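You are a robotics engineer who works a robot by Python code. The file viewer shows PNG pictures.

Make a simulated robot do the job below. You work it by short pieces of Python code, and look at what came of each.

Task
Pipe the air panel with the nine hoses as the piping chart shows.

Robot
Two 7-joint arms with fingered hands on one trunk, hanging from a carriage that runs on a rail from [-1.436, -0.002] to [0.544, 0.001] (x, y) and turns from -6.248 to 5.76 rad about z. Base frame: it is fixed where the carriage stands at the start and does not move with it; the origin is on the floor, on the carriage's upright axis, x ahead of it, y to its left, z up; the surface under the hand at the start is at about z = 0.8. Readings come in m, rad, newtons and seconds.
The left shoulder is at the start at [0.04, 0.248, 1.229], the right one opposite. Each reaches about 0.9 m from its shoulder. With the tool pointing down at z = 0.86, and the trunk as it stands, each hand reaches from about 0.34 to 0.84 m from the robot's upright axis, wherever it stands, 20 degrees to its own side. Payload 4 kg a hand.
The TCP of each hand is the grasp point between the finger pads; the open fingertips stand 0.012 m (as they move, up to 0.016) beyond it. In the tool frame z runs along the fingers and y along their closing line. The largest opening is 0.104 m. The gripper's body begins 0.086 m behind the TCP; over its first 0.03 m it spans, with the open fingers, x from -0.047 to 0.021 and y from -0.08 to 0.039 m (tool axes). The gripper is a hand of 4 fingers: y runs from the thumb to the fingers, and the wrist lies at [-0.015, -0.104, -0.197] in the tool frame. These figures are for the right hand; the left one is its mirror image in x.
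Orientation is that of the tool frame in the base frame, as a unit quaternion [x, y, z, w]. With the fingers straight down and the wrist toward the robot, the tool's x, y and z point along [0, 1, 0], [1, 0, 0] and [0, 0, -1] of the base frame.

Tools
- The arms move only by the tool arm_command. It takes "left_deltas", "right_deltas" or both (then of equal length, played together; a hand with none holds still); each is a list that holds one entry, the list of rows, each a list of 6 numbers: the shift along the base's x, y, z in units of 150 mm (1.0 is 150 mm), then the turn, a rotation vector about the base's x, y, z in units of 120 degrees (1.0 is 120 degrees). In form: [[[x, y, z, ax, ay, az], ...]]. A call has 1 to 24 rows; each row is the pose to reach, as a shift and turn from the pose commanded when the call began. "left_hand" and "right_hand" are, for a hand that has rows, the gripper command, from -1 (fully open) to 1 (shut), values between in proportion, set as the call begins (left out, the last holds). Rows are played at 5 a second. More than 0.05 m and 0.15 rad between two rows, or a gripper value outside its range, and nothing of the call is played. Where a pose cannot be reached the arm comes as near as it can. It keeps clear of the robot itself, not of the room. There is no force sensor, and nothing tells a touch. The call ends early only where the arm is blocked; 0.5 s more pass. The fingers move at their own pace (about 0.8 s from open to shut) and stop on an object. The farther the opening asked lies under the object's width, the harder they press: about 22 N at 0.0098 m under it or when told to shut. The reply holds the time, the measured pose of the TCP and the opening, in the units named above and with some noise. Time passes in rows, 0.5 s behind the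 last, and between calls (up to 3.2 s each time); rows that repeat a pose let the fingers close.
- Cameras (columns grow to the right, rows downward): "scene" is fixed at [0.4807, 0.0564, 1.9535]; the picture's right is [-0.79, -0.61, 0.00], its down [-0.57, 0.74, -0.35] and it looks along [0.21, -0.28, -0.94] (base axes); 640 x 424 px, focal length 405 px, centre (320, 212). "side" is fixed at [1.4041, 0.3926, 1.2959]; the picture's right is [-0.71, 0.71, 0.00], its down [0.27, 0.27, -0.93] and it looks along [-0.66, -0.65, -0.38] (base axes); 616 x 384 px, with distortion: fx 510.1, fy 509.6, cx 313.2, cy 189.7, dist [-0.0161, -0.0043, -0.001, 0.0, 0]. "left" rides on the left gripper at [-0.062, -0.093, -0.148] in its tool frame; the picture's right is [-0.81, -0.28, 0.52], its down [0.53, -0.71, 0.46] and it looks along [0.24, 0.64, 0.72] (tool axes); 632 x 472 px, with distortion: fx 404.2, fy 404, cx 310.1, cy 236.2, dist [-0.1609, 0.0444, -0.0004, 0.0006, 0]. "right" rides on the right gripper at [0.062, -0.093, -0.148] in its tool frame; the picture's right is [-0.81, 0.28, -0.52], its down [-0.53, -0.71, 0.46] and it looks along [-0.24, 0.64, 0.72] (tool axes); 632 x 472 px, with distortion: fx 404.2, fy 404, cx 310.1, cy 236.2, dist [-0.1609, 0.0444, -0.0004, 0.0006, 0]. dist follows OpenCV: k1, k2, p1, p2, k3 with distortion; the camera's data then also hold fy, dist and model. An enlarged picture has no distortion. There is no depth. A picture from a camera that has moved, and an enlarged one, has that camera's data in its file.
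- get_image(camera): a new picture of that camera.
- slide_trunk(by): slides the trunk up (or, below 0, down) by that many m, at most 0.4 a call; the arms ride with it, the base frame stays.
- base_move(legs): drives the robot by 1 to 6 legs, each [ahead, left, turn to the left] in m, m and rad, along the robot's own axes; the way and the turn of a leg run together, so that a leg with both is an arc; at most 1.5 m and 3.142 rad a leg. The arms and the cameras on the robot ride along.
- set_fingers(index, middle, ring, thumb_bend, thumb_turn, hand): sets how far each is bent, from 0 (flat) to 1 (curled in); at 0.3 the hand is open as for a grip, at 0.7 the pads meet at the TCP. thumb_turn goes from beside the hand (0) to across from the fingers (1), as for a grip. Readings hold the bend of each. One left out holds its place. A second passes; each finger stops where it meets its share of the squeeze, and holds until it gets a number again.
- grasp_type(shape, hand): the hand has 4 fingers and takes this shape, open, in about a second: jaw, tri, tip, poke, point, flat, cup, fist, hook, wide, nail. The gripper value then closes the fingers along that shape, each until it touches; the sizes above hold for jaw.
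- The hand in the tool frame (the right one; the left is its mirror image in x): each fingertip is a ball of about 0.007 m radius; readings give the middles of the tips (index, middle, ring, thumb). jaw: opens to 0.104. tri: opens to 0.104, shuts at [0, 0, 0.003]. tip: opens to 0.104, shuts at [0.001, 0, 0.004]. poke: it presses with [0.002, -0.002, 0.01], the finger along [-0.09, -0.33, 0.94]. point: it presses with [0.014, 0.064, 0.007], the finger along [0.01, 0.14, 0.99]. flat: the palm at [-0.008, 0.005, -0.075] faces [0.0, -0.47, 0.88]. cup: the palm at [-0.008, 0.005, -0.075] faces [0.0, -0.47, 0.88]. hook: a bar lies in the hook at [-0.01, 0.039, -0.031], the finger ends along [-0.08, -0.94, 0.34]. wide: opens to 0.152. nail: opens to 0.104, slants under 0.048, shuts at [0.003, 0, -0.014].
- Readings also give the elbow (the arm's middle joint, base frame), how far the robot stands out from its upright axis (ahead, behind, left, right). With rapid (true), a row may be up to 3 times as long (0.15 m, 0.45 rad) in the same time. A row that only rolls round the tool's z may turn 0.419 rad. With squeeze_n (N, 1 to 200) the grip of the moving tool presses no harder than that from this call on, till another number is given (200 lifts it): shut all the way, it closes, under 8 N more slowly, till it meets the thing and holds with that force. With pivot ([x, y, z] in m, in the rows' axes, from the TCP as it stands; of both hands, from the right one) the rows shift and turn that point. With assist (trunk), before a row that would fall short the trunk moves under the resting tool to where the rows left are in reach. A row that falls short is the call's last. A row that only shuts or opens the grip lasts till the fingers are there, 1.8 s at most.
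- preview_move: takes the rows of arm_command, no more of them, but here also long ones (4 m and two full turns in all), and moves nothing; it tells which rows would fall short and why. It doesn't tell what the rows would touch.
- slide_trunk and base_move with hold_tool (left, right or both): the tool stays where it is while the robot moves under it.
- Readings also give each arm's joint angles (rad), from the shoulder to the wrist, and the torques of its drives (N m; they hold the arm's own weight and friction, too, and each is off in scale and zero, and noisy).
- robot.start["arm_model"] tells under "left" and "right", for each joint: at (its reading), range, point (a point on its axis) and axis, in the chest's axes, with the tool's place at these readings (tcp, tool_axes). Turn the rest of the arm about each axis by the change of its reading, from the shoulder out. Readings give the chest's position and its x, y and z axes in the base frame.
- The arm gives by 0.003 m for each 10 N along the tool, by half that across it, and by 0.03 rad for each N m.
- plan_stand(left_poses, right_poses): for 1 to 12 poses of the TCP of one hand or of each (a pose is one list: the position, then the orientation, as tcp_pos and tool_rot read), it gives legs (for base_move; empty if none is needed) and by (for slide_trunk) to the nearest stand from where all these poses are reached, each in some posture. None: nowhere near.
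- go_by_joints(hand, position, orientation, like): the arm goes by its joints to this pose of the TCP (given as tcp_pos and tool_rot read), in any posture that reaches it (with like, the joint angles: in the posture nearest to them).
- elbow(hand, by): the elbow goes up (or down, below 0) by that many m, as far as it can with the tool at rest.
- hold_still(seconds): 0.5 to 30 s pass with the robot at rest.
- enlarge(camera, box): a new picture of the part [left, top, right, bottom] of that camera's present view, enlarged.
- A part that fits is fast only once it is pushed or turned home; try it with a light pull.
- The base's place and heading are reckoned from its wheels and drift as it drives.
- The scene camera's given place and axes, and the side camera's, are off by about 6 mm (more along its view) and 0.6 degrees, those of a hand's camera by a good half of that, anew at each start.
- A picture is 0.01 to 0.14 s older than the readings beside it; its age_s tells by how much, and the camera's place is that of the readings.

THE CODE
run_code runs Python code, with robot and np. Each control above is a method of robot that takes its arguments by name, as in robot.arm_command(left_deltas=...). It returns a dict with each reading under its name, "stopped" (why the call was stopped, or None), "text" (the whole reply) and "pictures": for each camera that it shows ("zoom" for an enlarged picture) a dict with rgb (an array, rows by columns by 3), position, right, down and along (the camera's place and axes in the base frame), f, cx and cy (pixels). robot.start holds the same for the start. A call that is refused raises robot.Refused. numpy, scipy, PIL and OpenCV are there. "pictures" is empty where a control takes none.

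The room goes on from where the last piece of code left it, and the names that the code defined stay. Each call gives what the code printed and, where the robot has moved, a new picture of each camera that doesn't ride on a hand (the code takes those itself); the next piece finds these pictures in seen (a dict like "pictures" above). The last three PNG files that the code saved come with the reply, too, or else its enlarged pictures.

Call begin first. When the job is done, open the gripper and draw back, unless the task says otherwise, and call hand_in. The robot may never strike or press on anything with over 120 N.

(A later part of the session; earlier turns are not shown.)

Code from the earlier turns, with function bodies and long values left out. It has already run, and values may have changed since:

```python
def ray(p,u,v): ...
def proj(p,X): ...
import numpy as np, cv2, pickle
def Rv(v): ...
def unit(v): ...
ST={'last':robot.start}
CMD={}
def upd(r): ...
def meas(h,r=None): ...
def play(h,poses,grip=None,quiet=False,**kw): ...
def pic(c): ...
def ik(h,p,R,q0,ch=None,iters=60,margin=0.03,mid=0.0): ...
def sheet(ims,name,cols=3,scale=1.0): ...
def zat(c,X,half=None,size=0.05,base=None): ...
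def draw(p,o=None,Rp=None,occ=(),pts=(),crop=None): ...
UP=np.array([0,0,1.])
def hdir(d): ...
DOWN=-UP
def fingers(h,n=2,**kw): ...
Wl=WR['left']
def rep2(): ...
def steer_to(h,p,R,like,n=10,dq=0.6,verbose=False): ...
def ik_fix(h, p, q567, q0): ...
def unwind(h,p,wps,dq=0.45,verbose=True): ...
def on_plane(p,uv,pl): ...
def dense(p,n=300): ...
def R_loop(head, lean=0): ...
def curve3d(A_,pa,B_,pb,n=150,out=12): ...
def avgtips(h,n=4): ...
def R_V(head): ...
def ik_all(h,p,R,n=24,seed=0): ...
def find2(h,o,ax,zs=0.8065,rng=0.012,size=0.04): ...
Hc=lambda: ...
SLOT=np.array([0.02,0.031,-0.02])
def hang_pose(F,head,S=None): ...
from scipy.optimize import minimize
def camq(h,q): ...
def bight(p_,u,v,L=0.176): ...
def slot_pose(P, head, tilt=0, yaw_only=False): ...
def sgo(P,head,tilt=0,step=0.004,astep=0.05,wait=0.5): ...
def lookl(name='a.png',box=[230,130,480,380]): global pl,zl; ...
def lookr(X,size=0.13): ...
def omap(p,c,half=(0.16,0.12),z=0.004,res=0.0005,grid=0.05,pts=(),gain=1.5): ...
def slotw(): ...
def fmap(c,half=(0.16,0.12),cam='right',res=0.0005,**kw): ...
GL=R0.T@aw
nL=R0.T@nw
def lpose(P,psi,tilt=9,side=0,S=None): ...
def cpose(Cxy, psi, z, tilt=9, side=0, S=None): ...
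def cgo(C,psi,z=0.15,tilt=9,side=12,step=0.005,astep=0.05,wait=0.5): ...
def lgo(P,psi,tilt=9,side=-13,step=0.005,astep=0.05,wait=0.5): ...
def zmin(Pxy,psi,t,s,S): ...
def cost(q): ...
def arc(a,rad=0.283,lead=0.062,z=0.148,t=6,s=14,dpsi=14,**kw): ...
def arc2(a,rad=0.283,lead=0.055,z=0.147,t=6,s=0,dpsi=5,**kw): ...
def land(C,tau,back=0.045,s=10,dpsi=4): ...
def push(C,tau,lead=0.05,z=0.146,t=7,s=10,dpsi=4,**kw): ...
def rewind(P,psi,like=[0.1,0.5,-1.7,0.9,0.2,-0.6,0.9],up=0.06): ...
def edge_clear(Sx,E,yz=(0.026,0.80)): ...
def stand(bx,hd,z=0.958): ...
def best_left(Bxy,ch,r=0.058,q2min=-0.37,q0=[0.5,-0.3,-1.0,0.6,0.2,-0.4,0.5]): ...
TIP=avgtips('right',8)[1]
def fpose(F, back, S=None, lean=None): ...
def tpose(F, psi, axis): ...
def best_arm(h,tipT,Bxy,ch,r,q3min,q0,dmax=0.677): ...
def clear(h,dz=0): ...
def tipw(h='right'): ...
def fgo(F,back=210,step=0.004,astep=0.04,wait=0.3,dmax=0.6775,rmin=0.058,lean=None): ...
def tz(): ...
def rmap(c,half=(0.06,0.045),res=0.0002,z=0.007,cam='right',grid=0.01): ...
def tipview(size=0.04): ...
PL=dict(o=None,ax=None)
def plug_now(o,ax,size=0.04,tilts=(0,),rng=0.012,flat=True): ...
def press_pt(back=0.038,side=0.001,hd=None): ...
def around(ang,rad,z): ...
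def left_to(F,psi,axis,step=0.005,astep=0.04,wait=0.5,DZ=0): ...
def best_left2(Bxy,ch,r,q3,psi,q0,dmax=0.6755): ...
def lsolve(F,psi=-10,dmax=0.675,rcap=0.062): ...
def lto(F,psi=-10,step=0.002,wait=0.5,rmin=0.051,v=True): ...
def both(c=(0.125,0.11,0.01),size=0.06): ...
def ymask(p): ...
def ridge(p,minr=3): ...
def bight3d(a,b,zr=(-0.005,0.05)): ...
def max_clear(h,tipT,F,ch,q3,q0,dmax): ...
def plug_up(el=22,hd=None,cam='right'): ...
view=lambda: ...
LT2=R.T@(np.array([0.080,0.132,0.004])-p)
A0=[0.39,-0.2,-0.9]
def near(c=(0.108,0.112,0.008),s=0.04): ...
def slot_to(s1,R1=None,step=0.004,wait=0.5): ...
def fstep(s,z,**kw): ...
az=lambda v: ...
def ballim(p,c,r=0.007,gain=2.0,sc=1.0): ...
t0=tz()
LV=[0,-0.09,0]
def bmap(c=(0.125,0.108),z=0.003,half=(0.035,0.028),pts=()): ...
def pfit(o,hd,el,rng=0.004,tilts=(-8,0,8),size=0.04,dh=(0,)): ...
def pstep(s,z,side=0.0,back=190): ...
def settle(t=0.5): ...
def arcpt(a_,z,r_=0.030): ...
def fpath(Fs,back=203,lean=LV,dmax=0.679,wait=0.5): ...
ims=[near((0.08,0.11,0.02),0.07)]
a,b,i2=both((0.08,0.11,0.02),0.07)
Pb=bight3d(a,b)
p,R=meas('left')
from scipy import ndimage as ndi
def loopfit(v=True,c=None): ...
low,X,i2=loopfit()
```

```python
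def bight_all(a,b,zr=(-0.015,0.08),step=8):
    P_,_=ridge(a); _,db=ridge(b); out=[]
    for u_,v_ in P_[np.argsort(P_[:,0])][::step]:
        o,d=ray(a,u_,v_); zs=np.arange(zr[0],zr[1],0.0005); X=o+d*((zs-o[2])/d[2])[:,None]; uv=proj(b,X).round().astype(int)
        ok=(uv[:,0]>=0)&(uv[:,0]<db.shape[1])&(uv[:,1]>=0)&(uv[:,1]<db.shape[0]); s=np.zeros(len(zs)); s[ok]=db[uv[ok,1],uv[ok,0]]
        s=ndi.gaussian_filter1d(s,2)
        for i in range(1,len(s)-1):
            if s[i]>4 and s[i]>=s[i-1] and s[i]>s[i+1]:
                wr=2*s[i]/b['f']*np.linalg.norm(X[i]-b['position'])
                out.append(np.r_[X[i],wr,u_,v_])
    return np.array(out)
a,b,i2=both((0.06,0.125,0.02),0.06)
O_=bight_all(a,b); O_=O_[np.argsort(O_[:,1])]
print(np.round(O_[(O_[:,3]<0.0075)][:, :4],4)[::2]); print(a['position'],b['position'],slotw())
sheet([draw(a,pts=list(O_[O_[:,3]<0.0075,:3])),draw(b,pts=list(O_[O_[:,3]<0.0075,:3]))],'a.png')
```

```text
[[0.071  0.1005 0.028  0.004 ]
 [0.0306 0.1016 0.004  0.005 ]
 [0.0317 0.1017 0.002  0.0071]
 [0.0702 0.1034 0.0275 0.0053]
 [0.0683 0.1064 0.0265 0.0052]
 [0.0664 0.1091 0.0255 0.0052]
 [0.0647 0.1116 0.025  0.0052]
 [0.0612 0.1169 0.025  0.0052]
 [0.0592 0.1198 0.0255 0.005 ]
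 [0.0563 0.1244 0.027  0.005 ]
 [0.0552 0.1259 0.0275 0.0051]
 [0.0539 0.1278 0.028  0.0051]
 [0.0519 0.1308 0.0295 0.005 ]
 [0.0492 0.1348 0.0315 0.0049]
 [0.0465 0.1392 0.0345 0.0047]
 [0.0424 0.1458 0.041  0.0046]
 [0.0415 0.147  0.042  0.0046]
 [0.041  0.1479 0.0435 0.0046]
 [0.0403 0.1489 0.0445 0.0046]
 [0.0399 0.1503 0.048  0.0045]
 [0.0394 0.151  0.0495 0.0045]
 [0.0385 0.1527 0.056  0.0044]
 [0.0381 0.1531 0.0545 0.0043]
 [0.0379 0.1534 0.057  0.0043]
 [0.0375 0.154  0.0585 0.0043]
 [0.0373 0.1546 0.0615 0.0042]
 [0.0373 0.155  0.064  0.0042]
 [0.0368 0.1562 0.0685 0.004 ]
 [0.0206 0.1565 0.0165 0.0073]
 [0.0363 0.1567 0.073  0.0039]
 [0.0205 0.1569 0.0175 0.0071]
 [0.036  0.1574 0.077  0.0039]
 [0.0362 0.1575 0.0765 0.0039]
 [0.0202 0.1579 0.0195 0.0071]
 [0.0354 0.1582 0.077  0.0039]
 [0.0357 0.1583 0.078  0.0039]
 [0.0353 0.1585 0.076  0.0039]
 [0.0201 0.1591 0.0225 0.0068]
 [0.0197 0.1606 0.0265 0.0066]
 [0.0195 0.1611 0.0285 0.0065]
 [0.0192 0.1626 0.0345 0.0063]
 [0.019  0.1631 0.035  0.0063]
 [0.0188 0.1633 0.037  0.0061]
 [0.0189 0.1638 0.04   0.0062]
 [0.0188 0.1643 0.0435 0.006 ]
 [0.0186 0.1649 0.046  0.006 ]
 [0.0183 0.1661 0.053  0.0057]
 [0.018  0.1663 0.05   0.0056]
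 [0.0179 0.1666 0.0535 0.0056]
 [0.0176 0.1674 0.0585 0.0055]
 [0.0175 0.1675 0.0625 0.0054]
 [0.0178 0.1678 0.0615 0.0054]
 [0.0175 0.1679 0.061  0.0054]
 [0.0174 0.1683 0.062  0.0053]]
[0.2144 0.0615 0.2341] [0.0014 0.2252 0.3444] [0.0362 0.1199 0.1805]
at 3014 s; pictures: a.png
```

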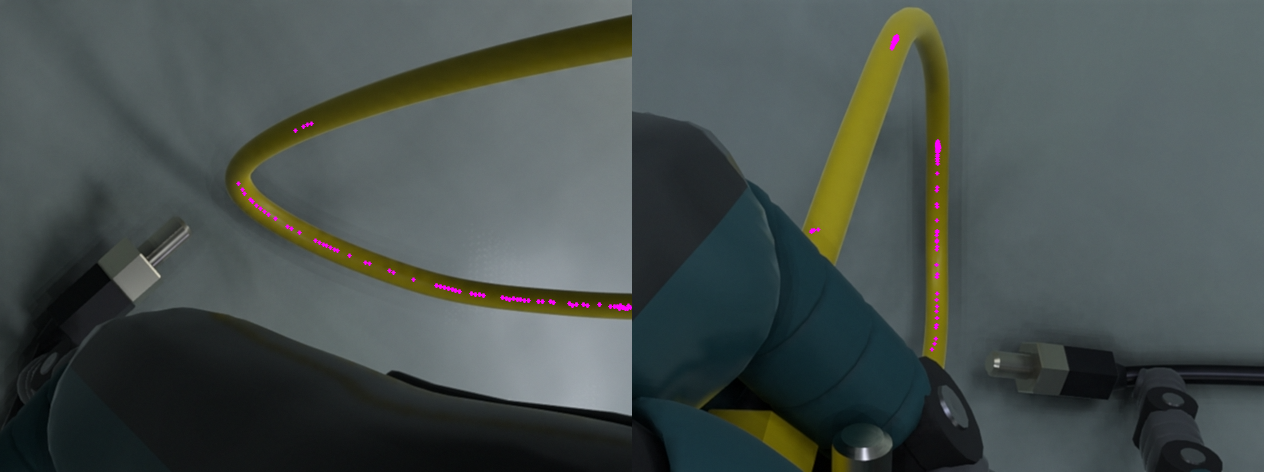

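```python
def tri2(a,ua,b,ub):
    o1_,d1_=ray(a,*ua); o2_,d2_=ray(b,*ub); t=np.linalg.lstsq(np.c_[d1_,-d2_],o2_-o1_,rcond=None)[0]; return o1_+d1_*t[0],o2_+d2_*t[1]
print(tri2(a,(184,222),b,(996-632,363)))
def lowpt(c,size=0.06,v=True,bias=0.004):
    a,b,i2=both(c,size); O_=bight_all(a,b,step=3); O_=O_[(O_[:,3]<0.0058)&(O_[:,3]>0.0043)]
    # far branch = east of the near leg
    O_=O_[np.hypot(O_[:,0]-c[0],O_[:,1]-c[1])<0.035]
    d_=O_[:,:2]-O_[:,:2].mean(0); t_=np.linalg.svd(d_)[2][0]; t_*=np.sign(t_[1]); s_=d_@t_
    k=np.polyfit(s_,O_[:,2],2); s0_=np.clip(-k[1]/2/k[0],s_.min()-0.005,s_.max()); low=np.r_[O_[:,:2].mean(0)+t_*s0_,np.polyval(k,s0_)-bias]
    if v: print('low',np.round(low,4),'tangent',az(t_),'n',len(O_),'rms',round(np.std(O_[:,2]-np.polyval(k,s_)),4),'s range',np.round([s_.min()-s0_,s_.max()-s0_],3))
    return low,[np.clip(draw(a,pts=list(O_[::3,:3]))*1.4,0,255),draw(b,pts=list(O_[::3,:3]))]
LT2_b=LT2.copy(); A0_b=list(A0)
p,R=meas('left'); LT2=R.T@(np.array([0.063,0.114,0.021])-p); print(LT2)
for A0 in ([0.39,-0.2,-0.9],[0.55,-0.25,-0.8],[0.65,-0.2,-0.73]):
  for F_ in [(0.075,0.103,0.008),(0.105,0.110,0.003)]:
    Rk_,cl,e,q_=lsolve(np.array(F_),5); print(F_,'cl',round(cl,4),'e',round(e,4),np.round(q_,2),'n az',az(Rk_@nL),'axis',np.round(Rk_@GL,2),'slot',np.round(np.array(F_)+Rk_@(SLOT-LT2),3),'thumb',np.round(np.array(F_)+Rk_@(np.array([0,-0.025,0.004])-LT2),3))
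```

```text
(array([0.0857, 0.1018, 0.025 ]), array([0.0882, 0.1056, 0.0243]))
[0.0134 0.1653 0.0701]
(0.075, 0.103, 0.008) cl 0.0601 e 0.0 [ 0.46 -0.06 -2.2   0.73 -1.4   0.31 -1.42] n az 10.8 axis [ 0.36 -0.24 -0.9 ] slot [0.048 0.115 0.167] thumb [0.097 0.113 0.208]
(0.105, 0.11, 0.003) cl 0.0527 e 0.0 [ 0.41 -0.14 -2.2   0.6  -1.36  0.28 -1.49] n az 10.4 axis [ 0.37 -0.2  -0.91] slot [0.076 0.115 0.162] thumb [0.124 0.111 0.204]
(0.075, 0.103, 0.008) cl 0.0591 e 0.0 [ 0.46 -0.03 -2.2   0.69 -1.02  0.3  -1.79] n az 12.7 axis [ 0.42 -0.25 -0.87] slot [0.038 0.118 0.165] thumb [0.085 0.118 0.209]
(0.105, 0.11, 0.003) cl 0.0526 e 0.0 [ 0.41 -0.13 -2.2   0.6  -1.22  0.27 -1.62] n az 10.9 axis [ 0.39 -0.2  -0.9 ] slot [0.072 0.116 0.161] thumb [0.119 0.113 0.204]
(0.075, 0.103, 0.008) cl 0.0583 e 0.0 [ 0.45 -0.02 -2.2   0.7  -0.91  0.29 -1.92] n az 13.1 axis [ 0.44 -0.25 -0.86] slot [0.034 0.117 0.164] thumb [0.08  0.117 0.209]
(0.105, 0.11, 0.003) cl 0.0524 e 0.0 [ 0.41 -0.12 -2.2   0.6  -1.16  0.26 -1.68] n az 11.2 axis [ 0.41 -0.2  -0.89] slot [0.07  0.116 0.161] thumb [0.117 0.113 0.205]
at 3014 s; pictures: none, as the robot has not moved
```

```python
A0=[0.45,-0.22,-0.86]
upd(robot.elbow(hand='left',by=0.012)); print(clear('left'),ST['last']['left_joint angles'])
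lto((0.072,0.103,0.010),psi=5,step=0.004,wait=1.0)
low,i2=lowpt((0.072,0.106,0.012))
sheet(i2+[bmap((0.095,0.108),z=0.003,half=(0.035,0.028)),pfit(PL['o'],PL['hd'],PL['el'])],'a.png',cols=2)
```

```text
0.074 [0.576, 0.009, -2.344, 0.953, -1.939, 0.162, -0.592]
[0.072 0.103 0.01 ] pred 0.0641 clear 0.0506 tz 0.9565 axis [ 0.45 -0.22 -0.86] [0.396, 0.086, -2.037, 0.824, -1.41, 0.239, -1.613] [5.14, -2.71]
low [0.0435 0.1036 0.0009] tangent 109.6 n 32 rms 0.0002 s range [-0.008  0.014]
plug [0.0941 0.1058 0.017 ] hd 196.3 rise 25.2 score 0.63 rear [0.1167 0.1124 0.0059] tip [0.1316 0.1184 0.0137] off [-0.0012  0.0007 -0.0013]
at 3022 s; pictures: scene, side, a.png
```

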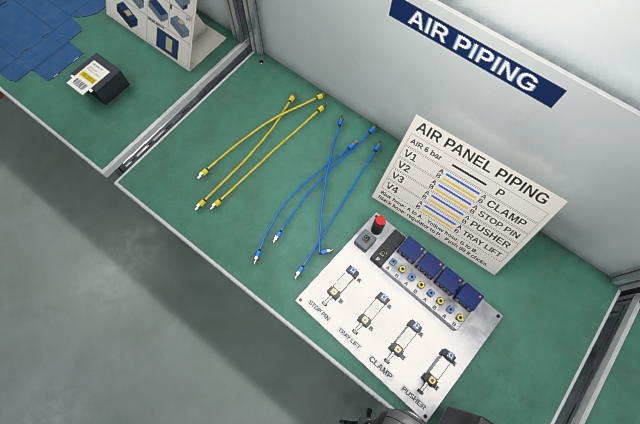

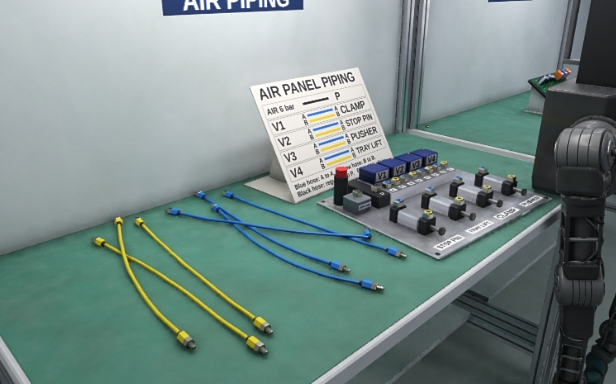

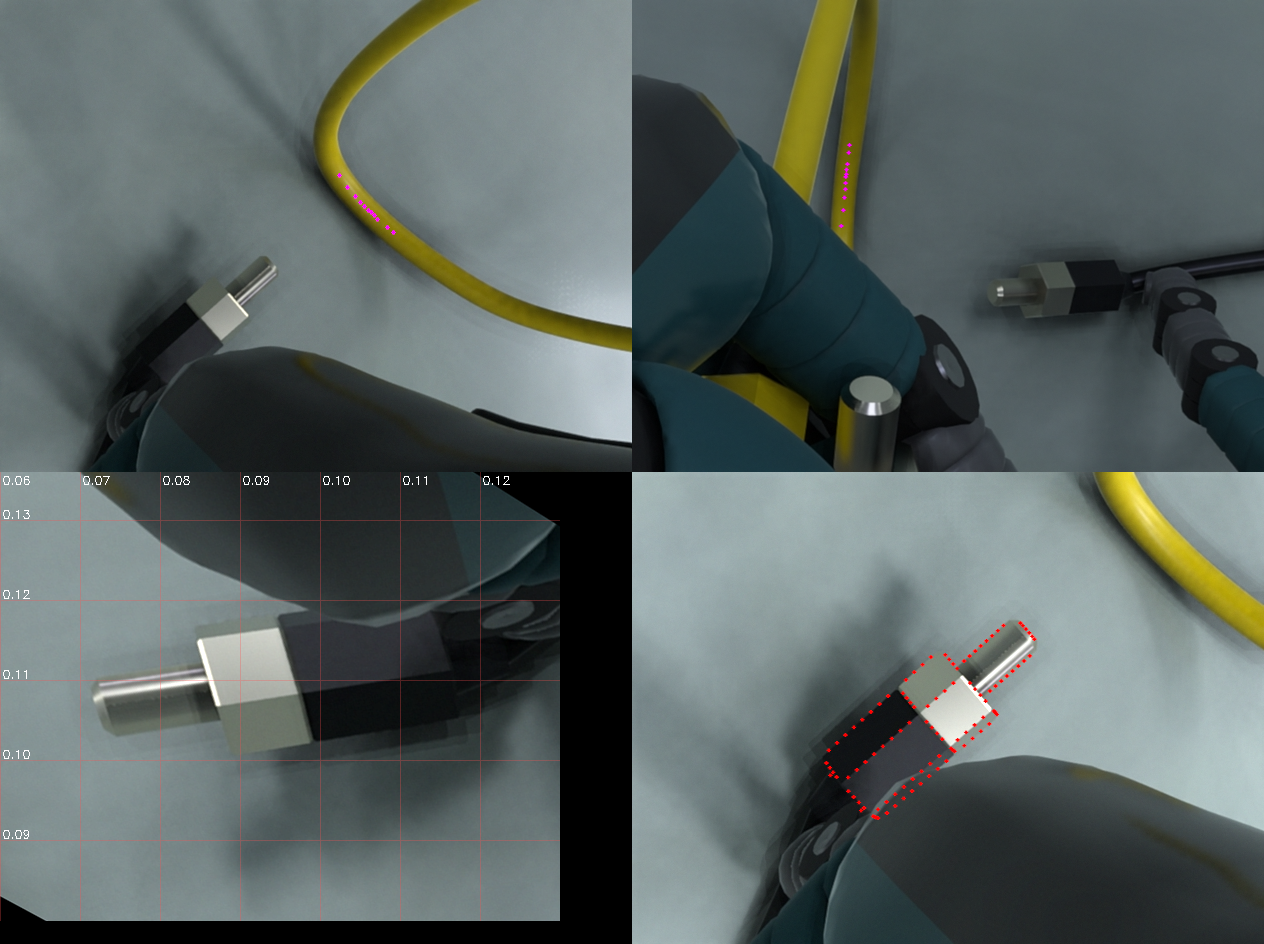

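```python
s0=CMD['left'][0]+CMD['left'][1]@SLOT
upd(robot.elbow(hand='left',by=0.015))
slot_to(s0+[-0.012,0.015,0.035],step=0.008)
q=np.array(ST['last']['left_joint angles']); p,R=CMD['left']; ax7=R@unit([0,0.6016,0.7988]); W_=p+R@Wl
for ang in (-0.3,):
    R1=Rv(ax7*ang)@R; q1,e=ik('left',W_-R1@Wl,R1,q); print(q,np.round(q1,2),e,ax7,W_)
```

```text
slot [0.0154 0.1248 0.2003] clear 0.0893 0.9564999999999999 [0.709, 0.026, -2.515, 1.079, -0.81, 0.019, -1.726] [7.3, -2.23]
[ 0.707  0.028 -2.512  1.077 -0.812  0.021 -1.728] [ 0.69  0.04 -2.46  1.04 -0.68  0.09 -1.59] 0.0001501201384266102 [ 0.5154 -0.2348 -0.8241] [-0.0944  0.1842  0.3856]
at 3025 s; pictures: scene, side
```

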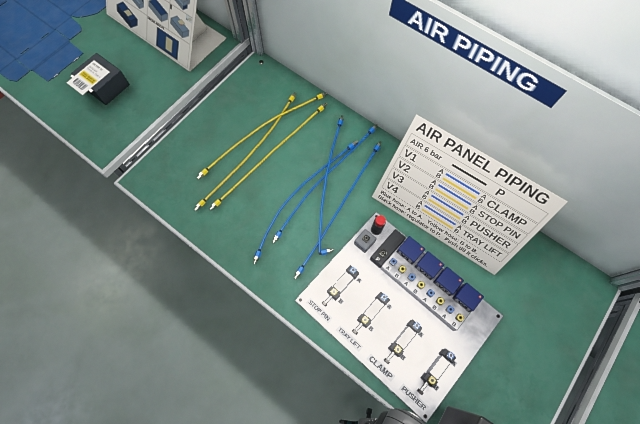

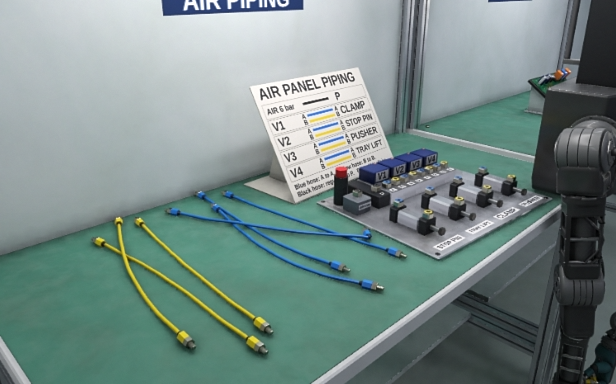

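```python
p,R=CMD['left']; s1=p+R@SLOT; ax7=R@unit([0,0.6016,0.7988]); an=unit([0.40,-0.17,-0.90]); w=np.cross(ax7,an); R=Rv(w/np.linalg.norm(w)*np.arcsin(np.linalg.norm(w)))@R
slot_to(s1+[0,0.005,0.0],R,step=0.008)
p,R=CMD['left']; W_=p+R@Wl; ax7=R@unit([0,0.6016,0.7988])
for k in range(4):
    R0_=CMD['left'][1]; poses=[(W_-Rv(-ax7*a_)@R0_@Wl,Rv(-ax7*a_)@R0_) for a_ in np.linspace(0,np.pi/4,9)[1:]]
    r=play('left',poses); print(k,r['left_joint angles'],clear('left'),tz(),np.round(slotw(),3))
    if r['bad'] or tz()<t0-0.0015 or clear('left')<0.055: break
settle(1.0)
sheet([pic('left'),pic('right')],'a.png')
```

```text
slot [0.0163 0.1287 0.2007] clear 0.0518 0.9564999999999999 [0.407, 0.225, -1.876, 1.141, -2.354, 0.471, -0.806] [5.56, -1.84]
0 [0.246, 0.243, -1.592, 1.138, -2.41, 0.607, -0.243] 0.0362 0.9564999999999999 [0.014 0.139 0.203]
at 3036 s; pictures: scene, side, a.png
```

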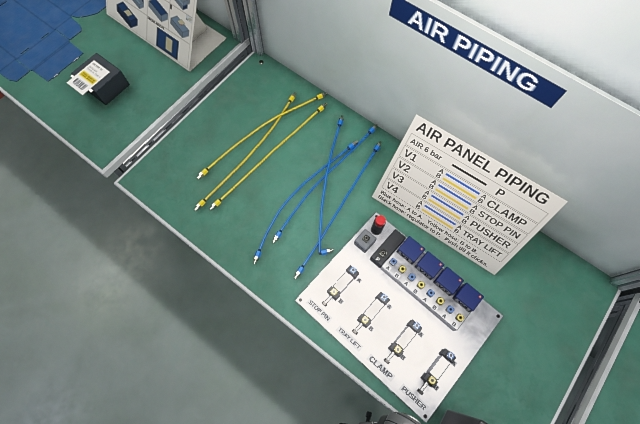

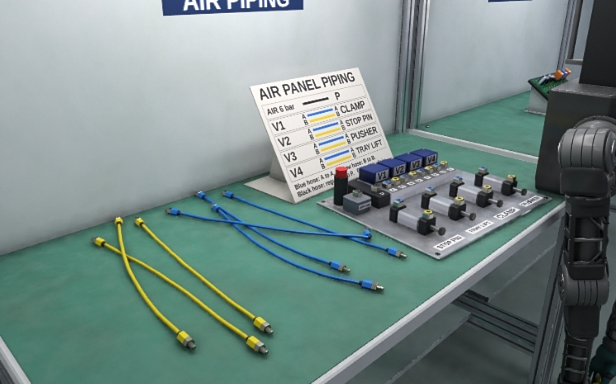

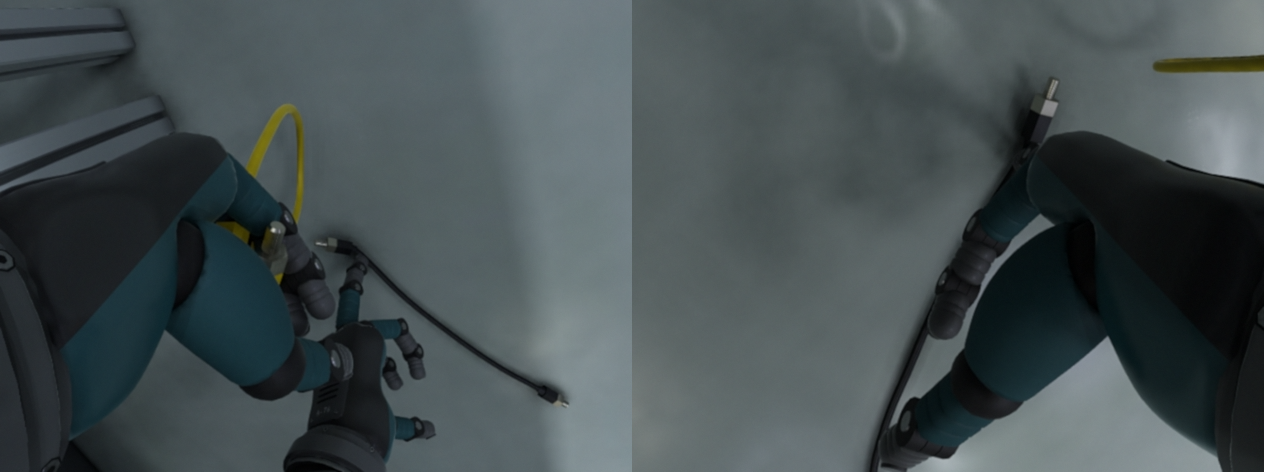

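```python
print(ST['last']['left_joint torques'],ST['last']['left_elbow'])
for i in range(3):
    r=upd(robot.elbow(hand='left',by=0.02)); print(clear('left'),r['left_joint angles'],r['left_elbow'],r['left_joint torques'][:2],tz())
    if clear('left')>0.085: break
```

```text
[-1.0, -2.89, 3.45, 7.26, 0.21, -0.3, 0.02] [-0.3162, 0.0973, 0.6407]
0.059 [0.457, 0.197, -1.958, 1.136, -2.32, 0.466, 0.033] [-0.3079, 0.1519, 0.6612] [5.97, -1.64] 0.9564999999999999
0.0785 [0.609, 0.108, -2.243, 1.133, -2.302, 0.346, 0.307] [-0.2838, 0.1918, 0.6805] [7.04, -1.79] 0.9564999999999999
0.09 [0.714, 0.005, -2.468, 1.133, -2.389, 0.246, 0.634] [-0.2587, 0.2169, 0.6941] [7.99, -2.46] 0.9564999999999999
at 3043 s; pictures: scene, side
```

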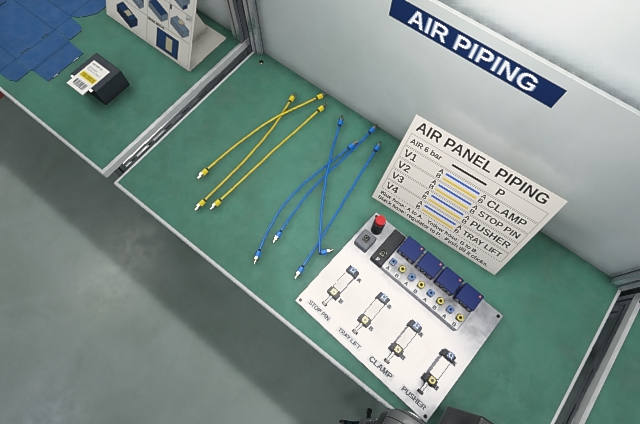

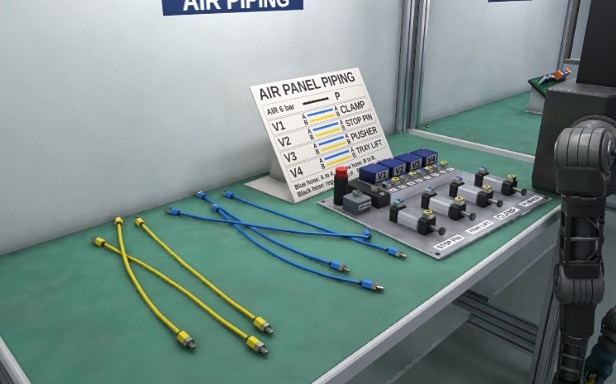

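```python
def elb(h='left',want=0.085,n=3):
    for i in range(n):
        if clear(h)>=want or ST['last'][h+'_joint angles'][2]<-2.42: break
        r=upd(robot.elbow(hand=h,by=0.015))
    return clear(h)
p,R=CMD['left']; W_=p+R@Wl; ax7=R@unit([0,0.6016,0.7988])
for k in range(6):
    R0_=CMD['left'][1]; poses=[(W_-Rv(-ax7*a_)@R0_@Wl,Rv(-ax7*a_)@R0_) for a_ in np.linspace(0,np.pi/8,4)[1:]]
    r=play('left',poses); c1=clear('left'); print(k,r['left_joint angles'],c1,tz(),np.round(slotw(),3),elb())
    if r['bad'] or tz()<t0-0.0015 or c1<0.058: break
settle(1.0)
sheet([pic('left'),pic('right')],'a.png')
```

```text
0 [0.6, 0.119, -2.215, 1.133, -2.258, 0.363, 0.632] 0.0771 0.9564999999999999 [0.022 0.128 0.204] 0.0922
1 [0.616, 0.098, -2.251, 1.121, -2.206, 0.344, 1.011] 0.0799 0.9564999999999999 [0.023 0.128 0.204] 0.0878
2 [0.545, 0.15, -2.101, 1.114, -2.173, 0.414, 1.218] 0.0707 0.9564999999999999 [0.023 0.132 0.202] 0.0879
3 [0.555, 0.147, -2.122, 1.115, -2.136, 0.398, 1.599] 0.0715 0.9564999999999999 [0.024 0.131 0.205] 0.0885
4 [0.564, 0.147, -2.138, 1.114, -2.101, 0.372, 1.972] 0.0709 0.9564999999999999 [0.023 0.133 0.203] 0.0891
5 [0.567, 0.15, -2.143, 1.117, -2.087, 0.36, 2.361] 0.0726 0.9564999999999999 [0.022 0.135 0.203] 0.0908
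at 3066 s; pictures: scene, side, a.png
```

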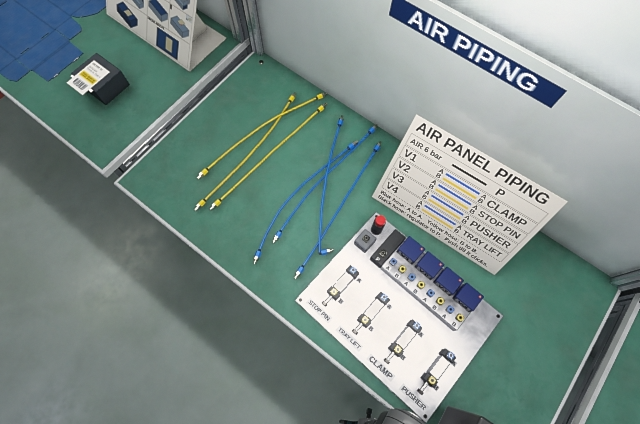

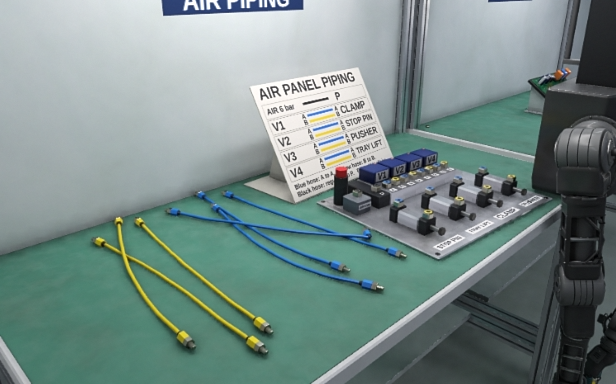

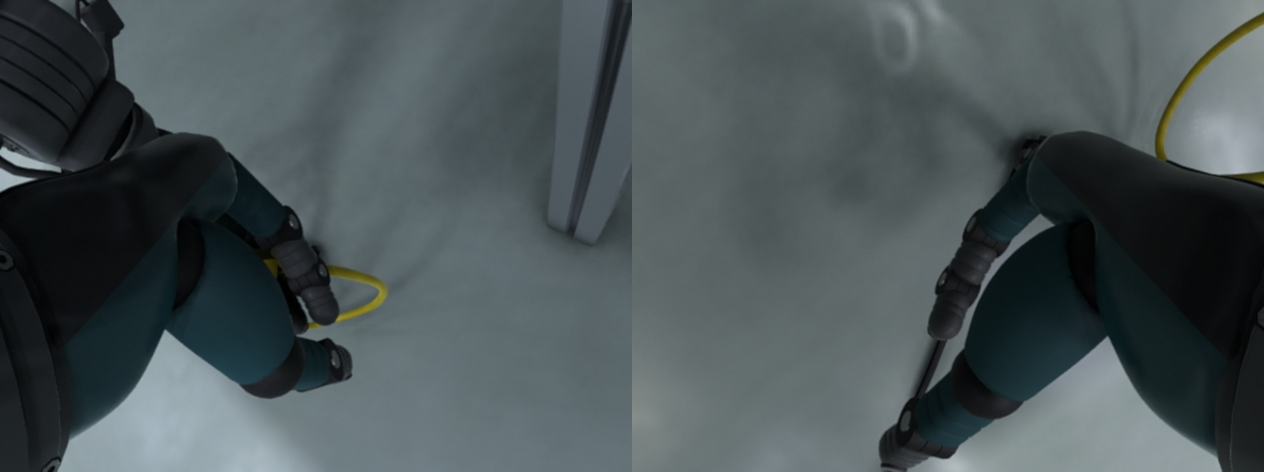

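```python
im0=near((0.115,0.115,0.008),0.05)
F0=CMD['right'][0]+CMD['right'][1]@TIP
fpath([F0+UP*0.004,F0+[0.005,0.005,0.012],F0+[0.015,0.02,0.022],F0+[0.025,0.04,0.028]])
sheet([im0,bmap((0.115,0.125),z=0.007,half=(0.04,0.03)),pic('right'),pic('left')],'a.png',cols=2)
```

```text
[0.1578 0.1596 0.0394] 0.0754 0.9564999999999999 0.75 [5.38, 1.49]
at 3072 s; pictures: scene, side, a.png
```

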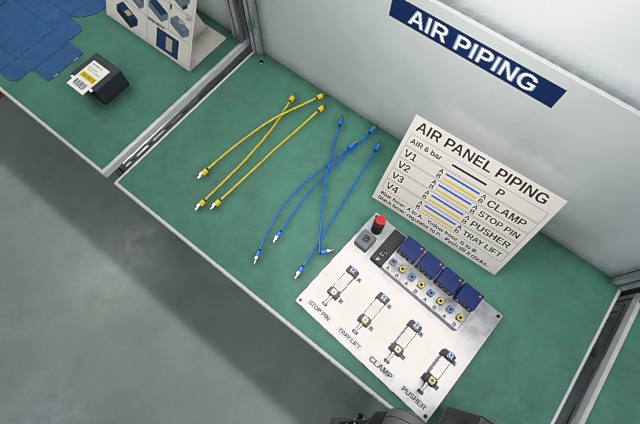

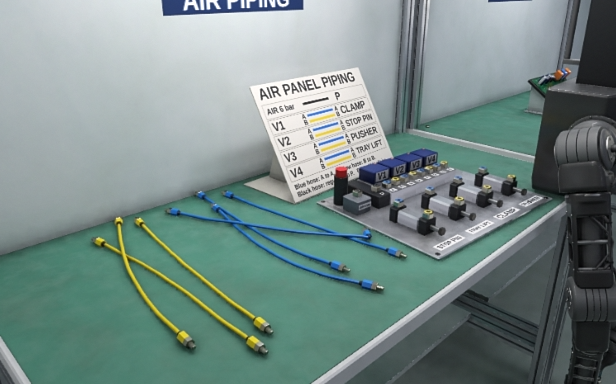

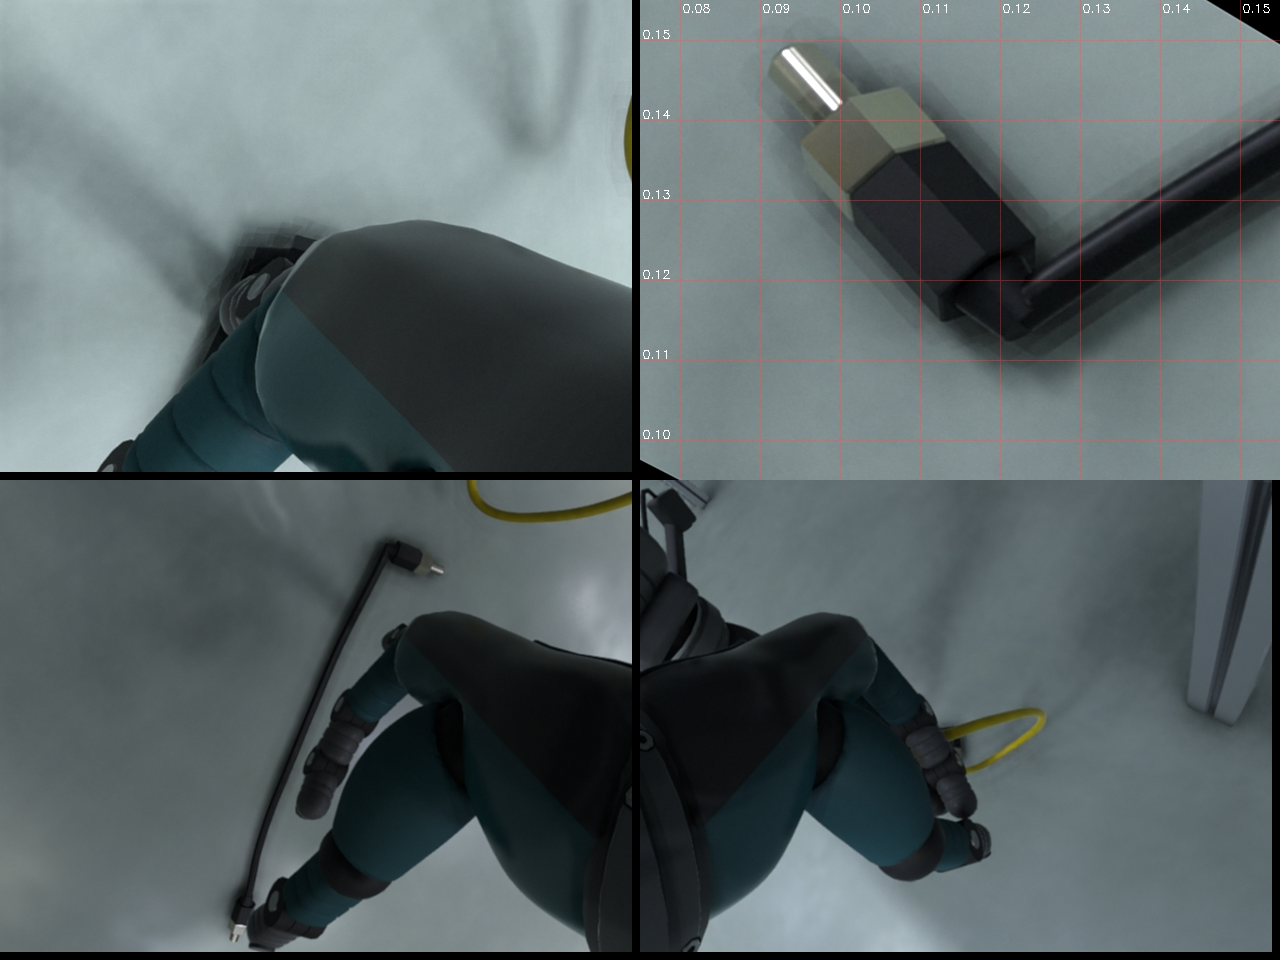

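```python
p,R=meas('left'); S_=p+R@SLOT
z1=zat('left',S_,size=0.035); z2=zat('left',S_+DOWN*0.1,size=0.08); z3=zat('right',S_+DOWN*0.15+[0.02,-0.02,0],size=0.09)
print(S_,ST['last']['left_bend'],z1['position'])
sheet([np.clip(i['rgb']*1.5,0,255) for i in (z1,z2,z3)],'a.png',cols=2)
```

```text
[0.0225 0.1345 0.2024] [0.76, 0.76, 0.75, 0.58, 1.0] [-0.1051  0.1059  0.3488]
at 3076 s; pictures: a.png
```

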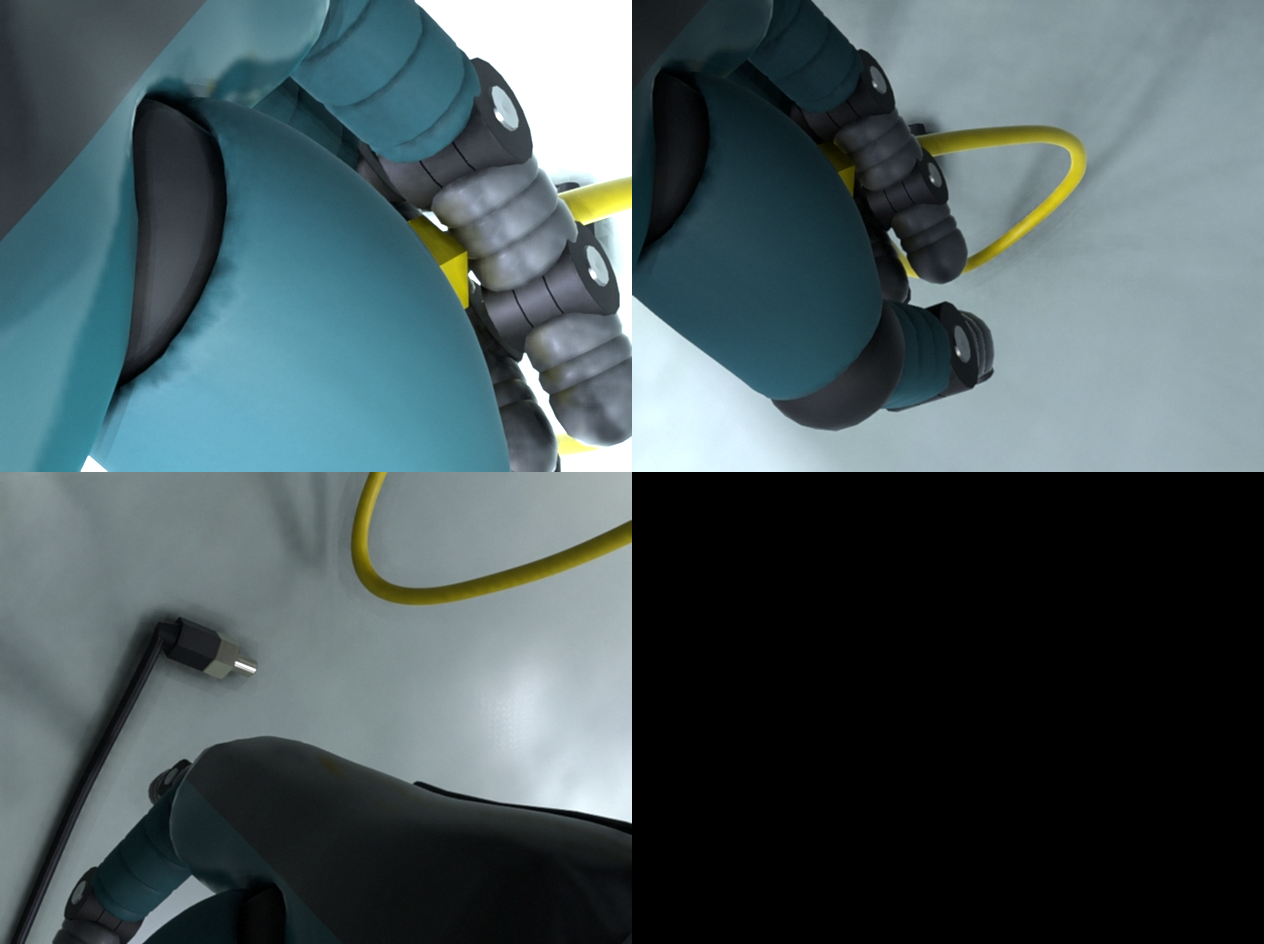

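```python
print(fingers('left',1,index=0.79,middle=0.79,ring=0.79),ST['last']['left_bend']); settle(2)
a,b,i2=both((0.04,0.10,0.07),0.09)
O_=bight_all(a,b,zr=(0.0,0.17),step=10); print(np.round(O_[:,:4],4))
sheet([draw(a,pts=list(O_[:,:3])),draw(b,pts=list(O_[:,:3]))],'a.png')
```

```text
[[-0.0051 -0.0124 -0.0137]
 [ 0.0116 -0.0073 -0.0161]
 [ 0.0249 -0.0061 -0.0151]
 [-0.0002 -0.0255  0.003 ]] [0.8, 0.79, 0.77, 0.58, 1.0]
[[0.0328 0.1486 0.0305 0.0039]
 [0.0322 0.147  0.031  0.0039]
 [0.0316 0.1429 0.0325 0.004 ]
 [0.0321 0.1468 0.0315 0.0039]
 [0.0325 0.1489 0.031  0.0037]
 [0.0851 0.1356 0.0905 0.0035]
 [0.0323 0.1472 0.032  0.004 ]
 [0.0321 0.148  0.0315 0.0041]
 [0.0325 0.149  0.0315 0.0039]
 [0.0852 0.1356 0.091  0.0039]
 [0.0332 0.1572 0.0295 0.0038]
 [0.0836 0.1423 0.087  0.0049]
 [0.0337 0.1583 0.03   0.0037]
 [0.0822 0.1437 0.0855 0.004 ]
 [0.0299 0.1332 0.037  0.0038]
 [0.0296 0.1323 0.0375 0.0039]
 [0.029  0.1307 0.0385 0.0039]
 [0.0286 0.1264 0.0415 0.0037]
 [0.0282 0.1252 0.0425 0.0039]
 [0.0273 0.1222 0.045  0.0038]
 [0.0266 0.1194 0.0475 0.0038]]
at 3083 s; pictures: scene, side, a.png
```

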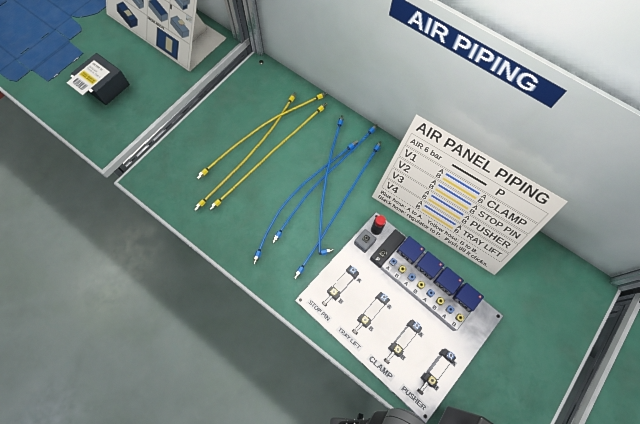

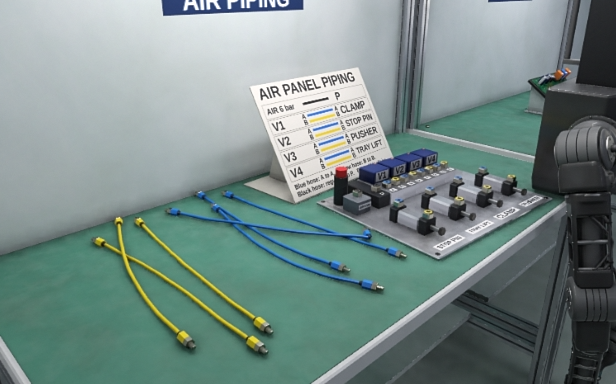

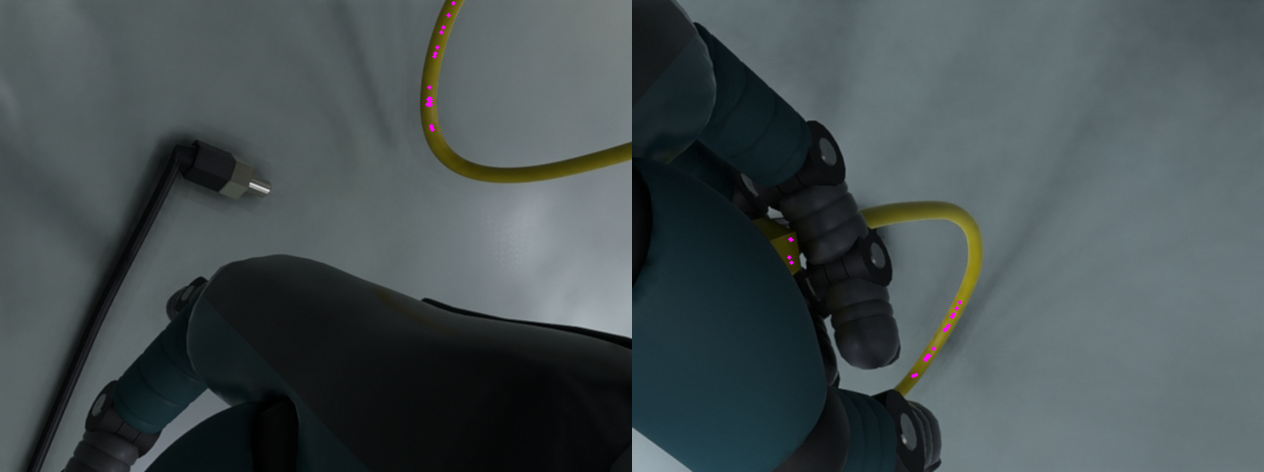

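```python
ims=[pfit((0.101,0.141,0.007),131,0,tilts=(0,))]
J=PL['o']-PL['ax']*0.033+PL['off']; hd=PL['hd']; print(J,hd)
fgo(arcpt(hd-40,0.03),203,step=0.005,lean=LV,dmax=0.679,wait=0)
fgo(arcpt(hd-40,0.015),203,step=0.004,lean=LV,dmax=0.679,wait=0.5)
for a0,a1 in ((hd-40,125),(125,150),(150,170)):
    fpath([arcpt(a_,0.015,0.0295) for a_ in np.linspace(a0,a1,7)[1:]],lean=[0,-0.11,0]); ims.append(bmap((0.11,0.12),z=0.007,half=(0.04,0.03)))
sheet(ims,'a.png',cols=2)
```

```text
plug [0.1014 0.139  0.0068] hd 131.5 rise -0.3 score 0.64 rear [0.1187 0.1195 0.0069] tip [0.1578 0.1596 0.0394] off [-0.0024 -0.0006  0.001 ]
[0.1209 0.1137 0.0079] 131.5
raised by 0.0014
[0.1061 0.1373 0.0192] 0.056 0.9564999999999999 0.323 [2.78, -2.82]
[0.0954 0.1285 0.0204] 0.0563 0.9564999999999999 0.342 [1.76, -2.73]
[0.0923 0.1195 0.0192] 0.0539 0.9564999999999999 0.328 [2.46, -1.91]
at 3099 s; pictures: scene, side, a.png
```

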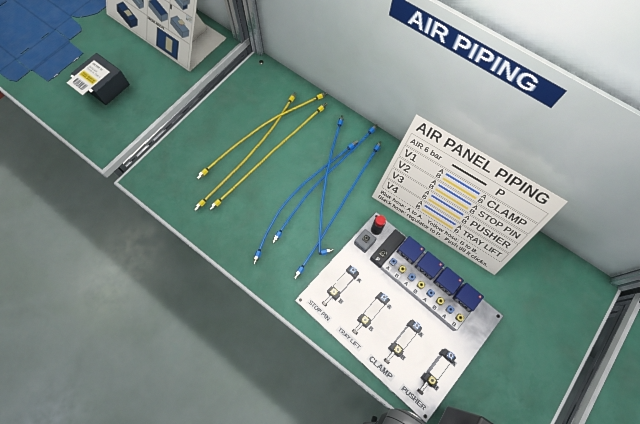

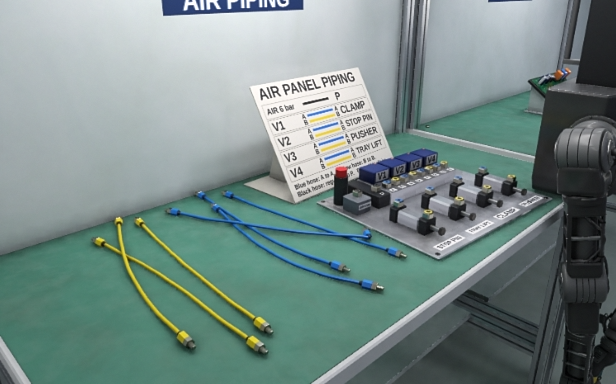

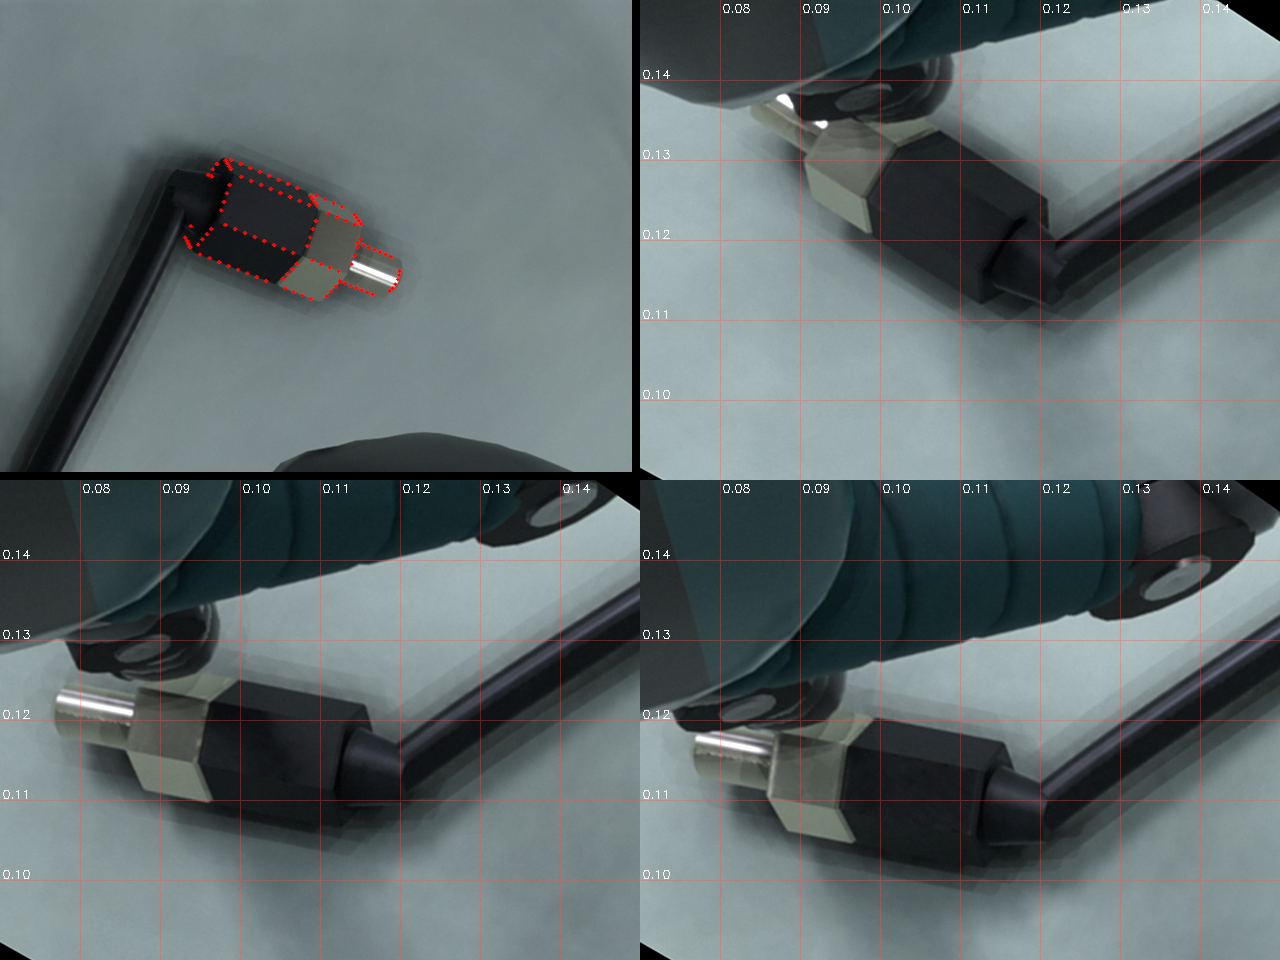

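```python
ims=[]
F0=CMD['right'][0]+CMD['right'][1]@TIP; print(F0)
fpath([np.array([F0[0]+0.0002*k,F0[1]-0.002*k,0.015]) for k in range(1,5)],lean=[0,-0.11,0])
fpath([np.array([0.094,0.115,0.025]),np.array([0.105,0.12,0.03]),np.array([0.12,0.122,0.03]),np.array([0.132,0.122,0.03])]); ims.append(bmap((0.112,0.11),z=0.007,half=(0.04,0.03)))
ims.append(pfit((0.088,0.104,0.007),188,0,tilts=(0,),dh=(-10,0,10),rng=0.006))
sheet(ims,'a.png',cols=2)
```

```text
[0.0918 0.1188 0.0191]
[0.0925 0.1117 0.019 ] 0.0532 0.9564999999999999 0.347 [3.12, -1.99]
[0.1325 0.1221 0.0304] 0.0644 0.9564999999999999 0.658 [3.83, -0.7]
plug [0.0909 0.1007 0.0058] hd 180.8 rise 1.7 score 0.61 rear [0.1169 0.1011 0.0051] tip [0.1325 0.1221 0.0304] off [-0.0005 -0.0001 -0.0004]
at 3106 s; pictures: scene, side, a.png
```

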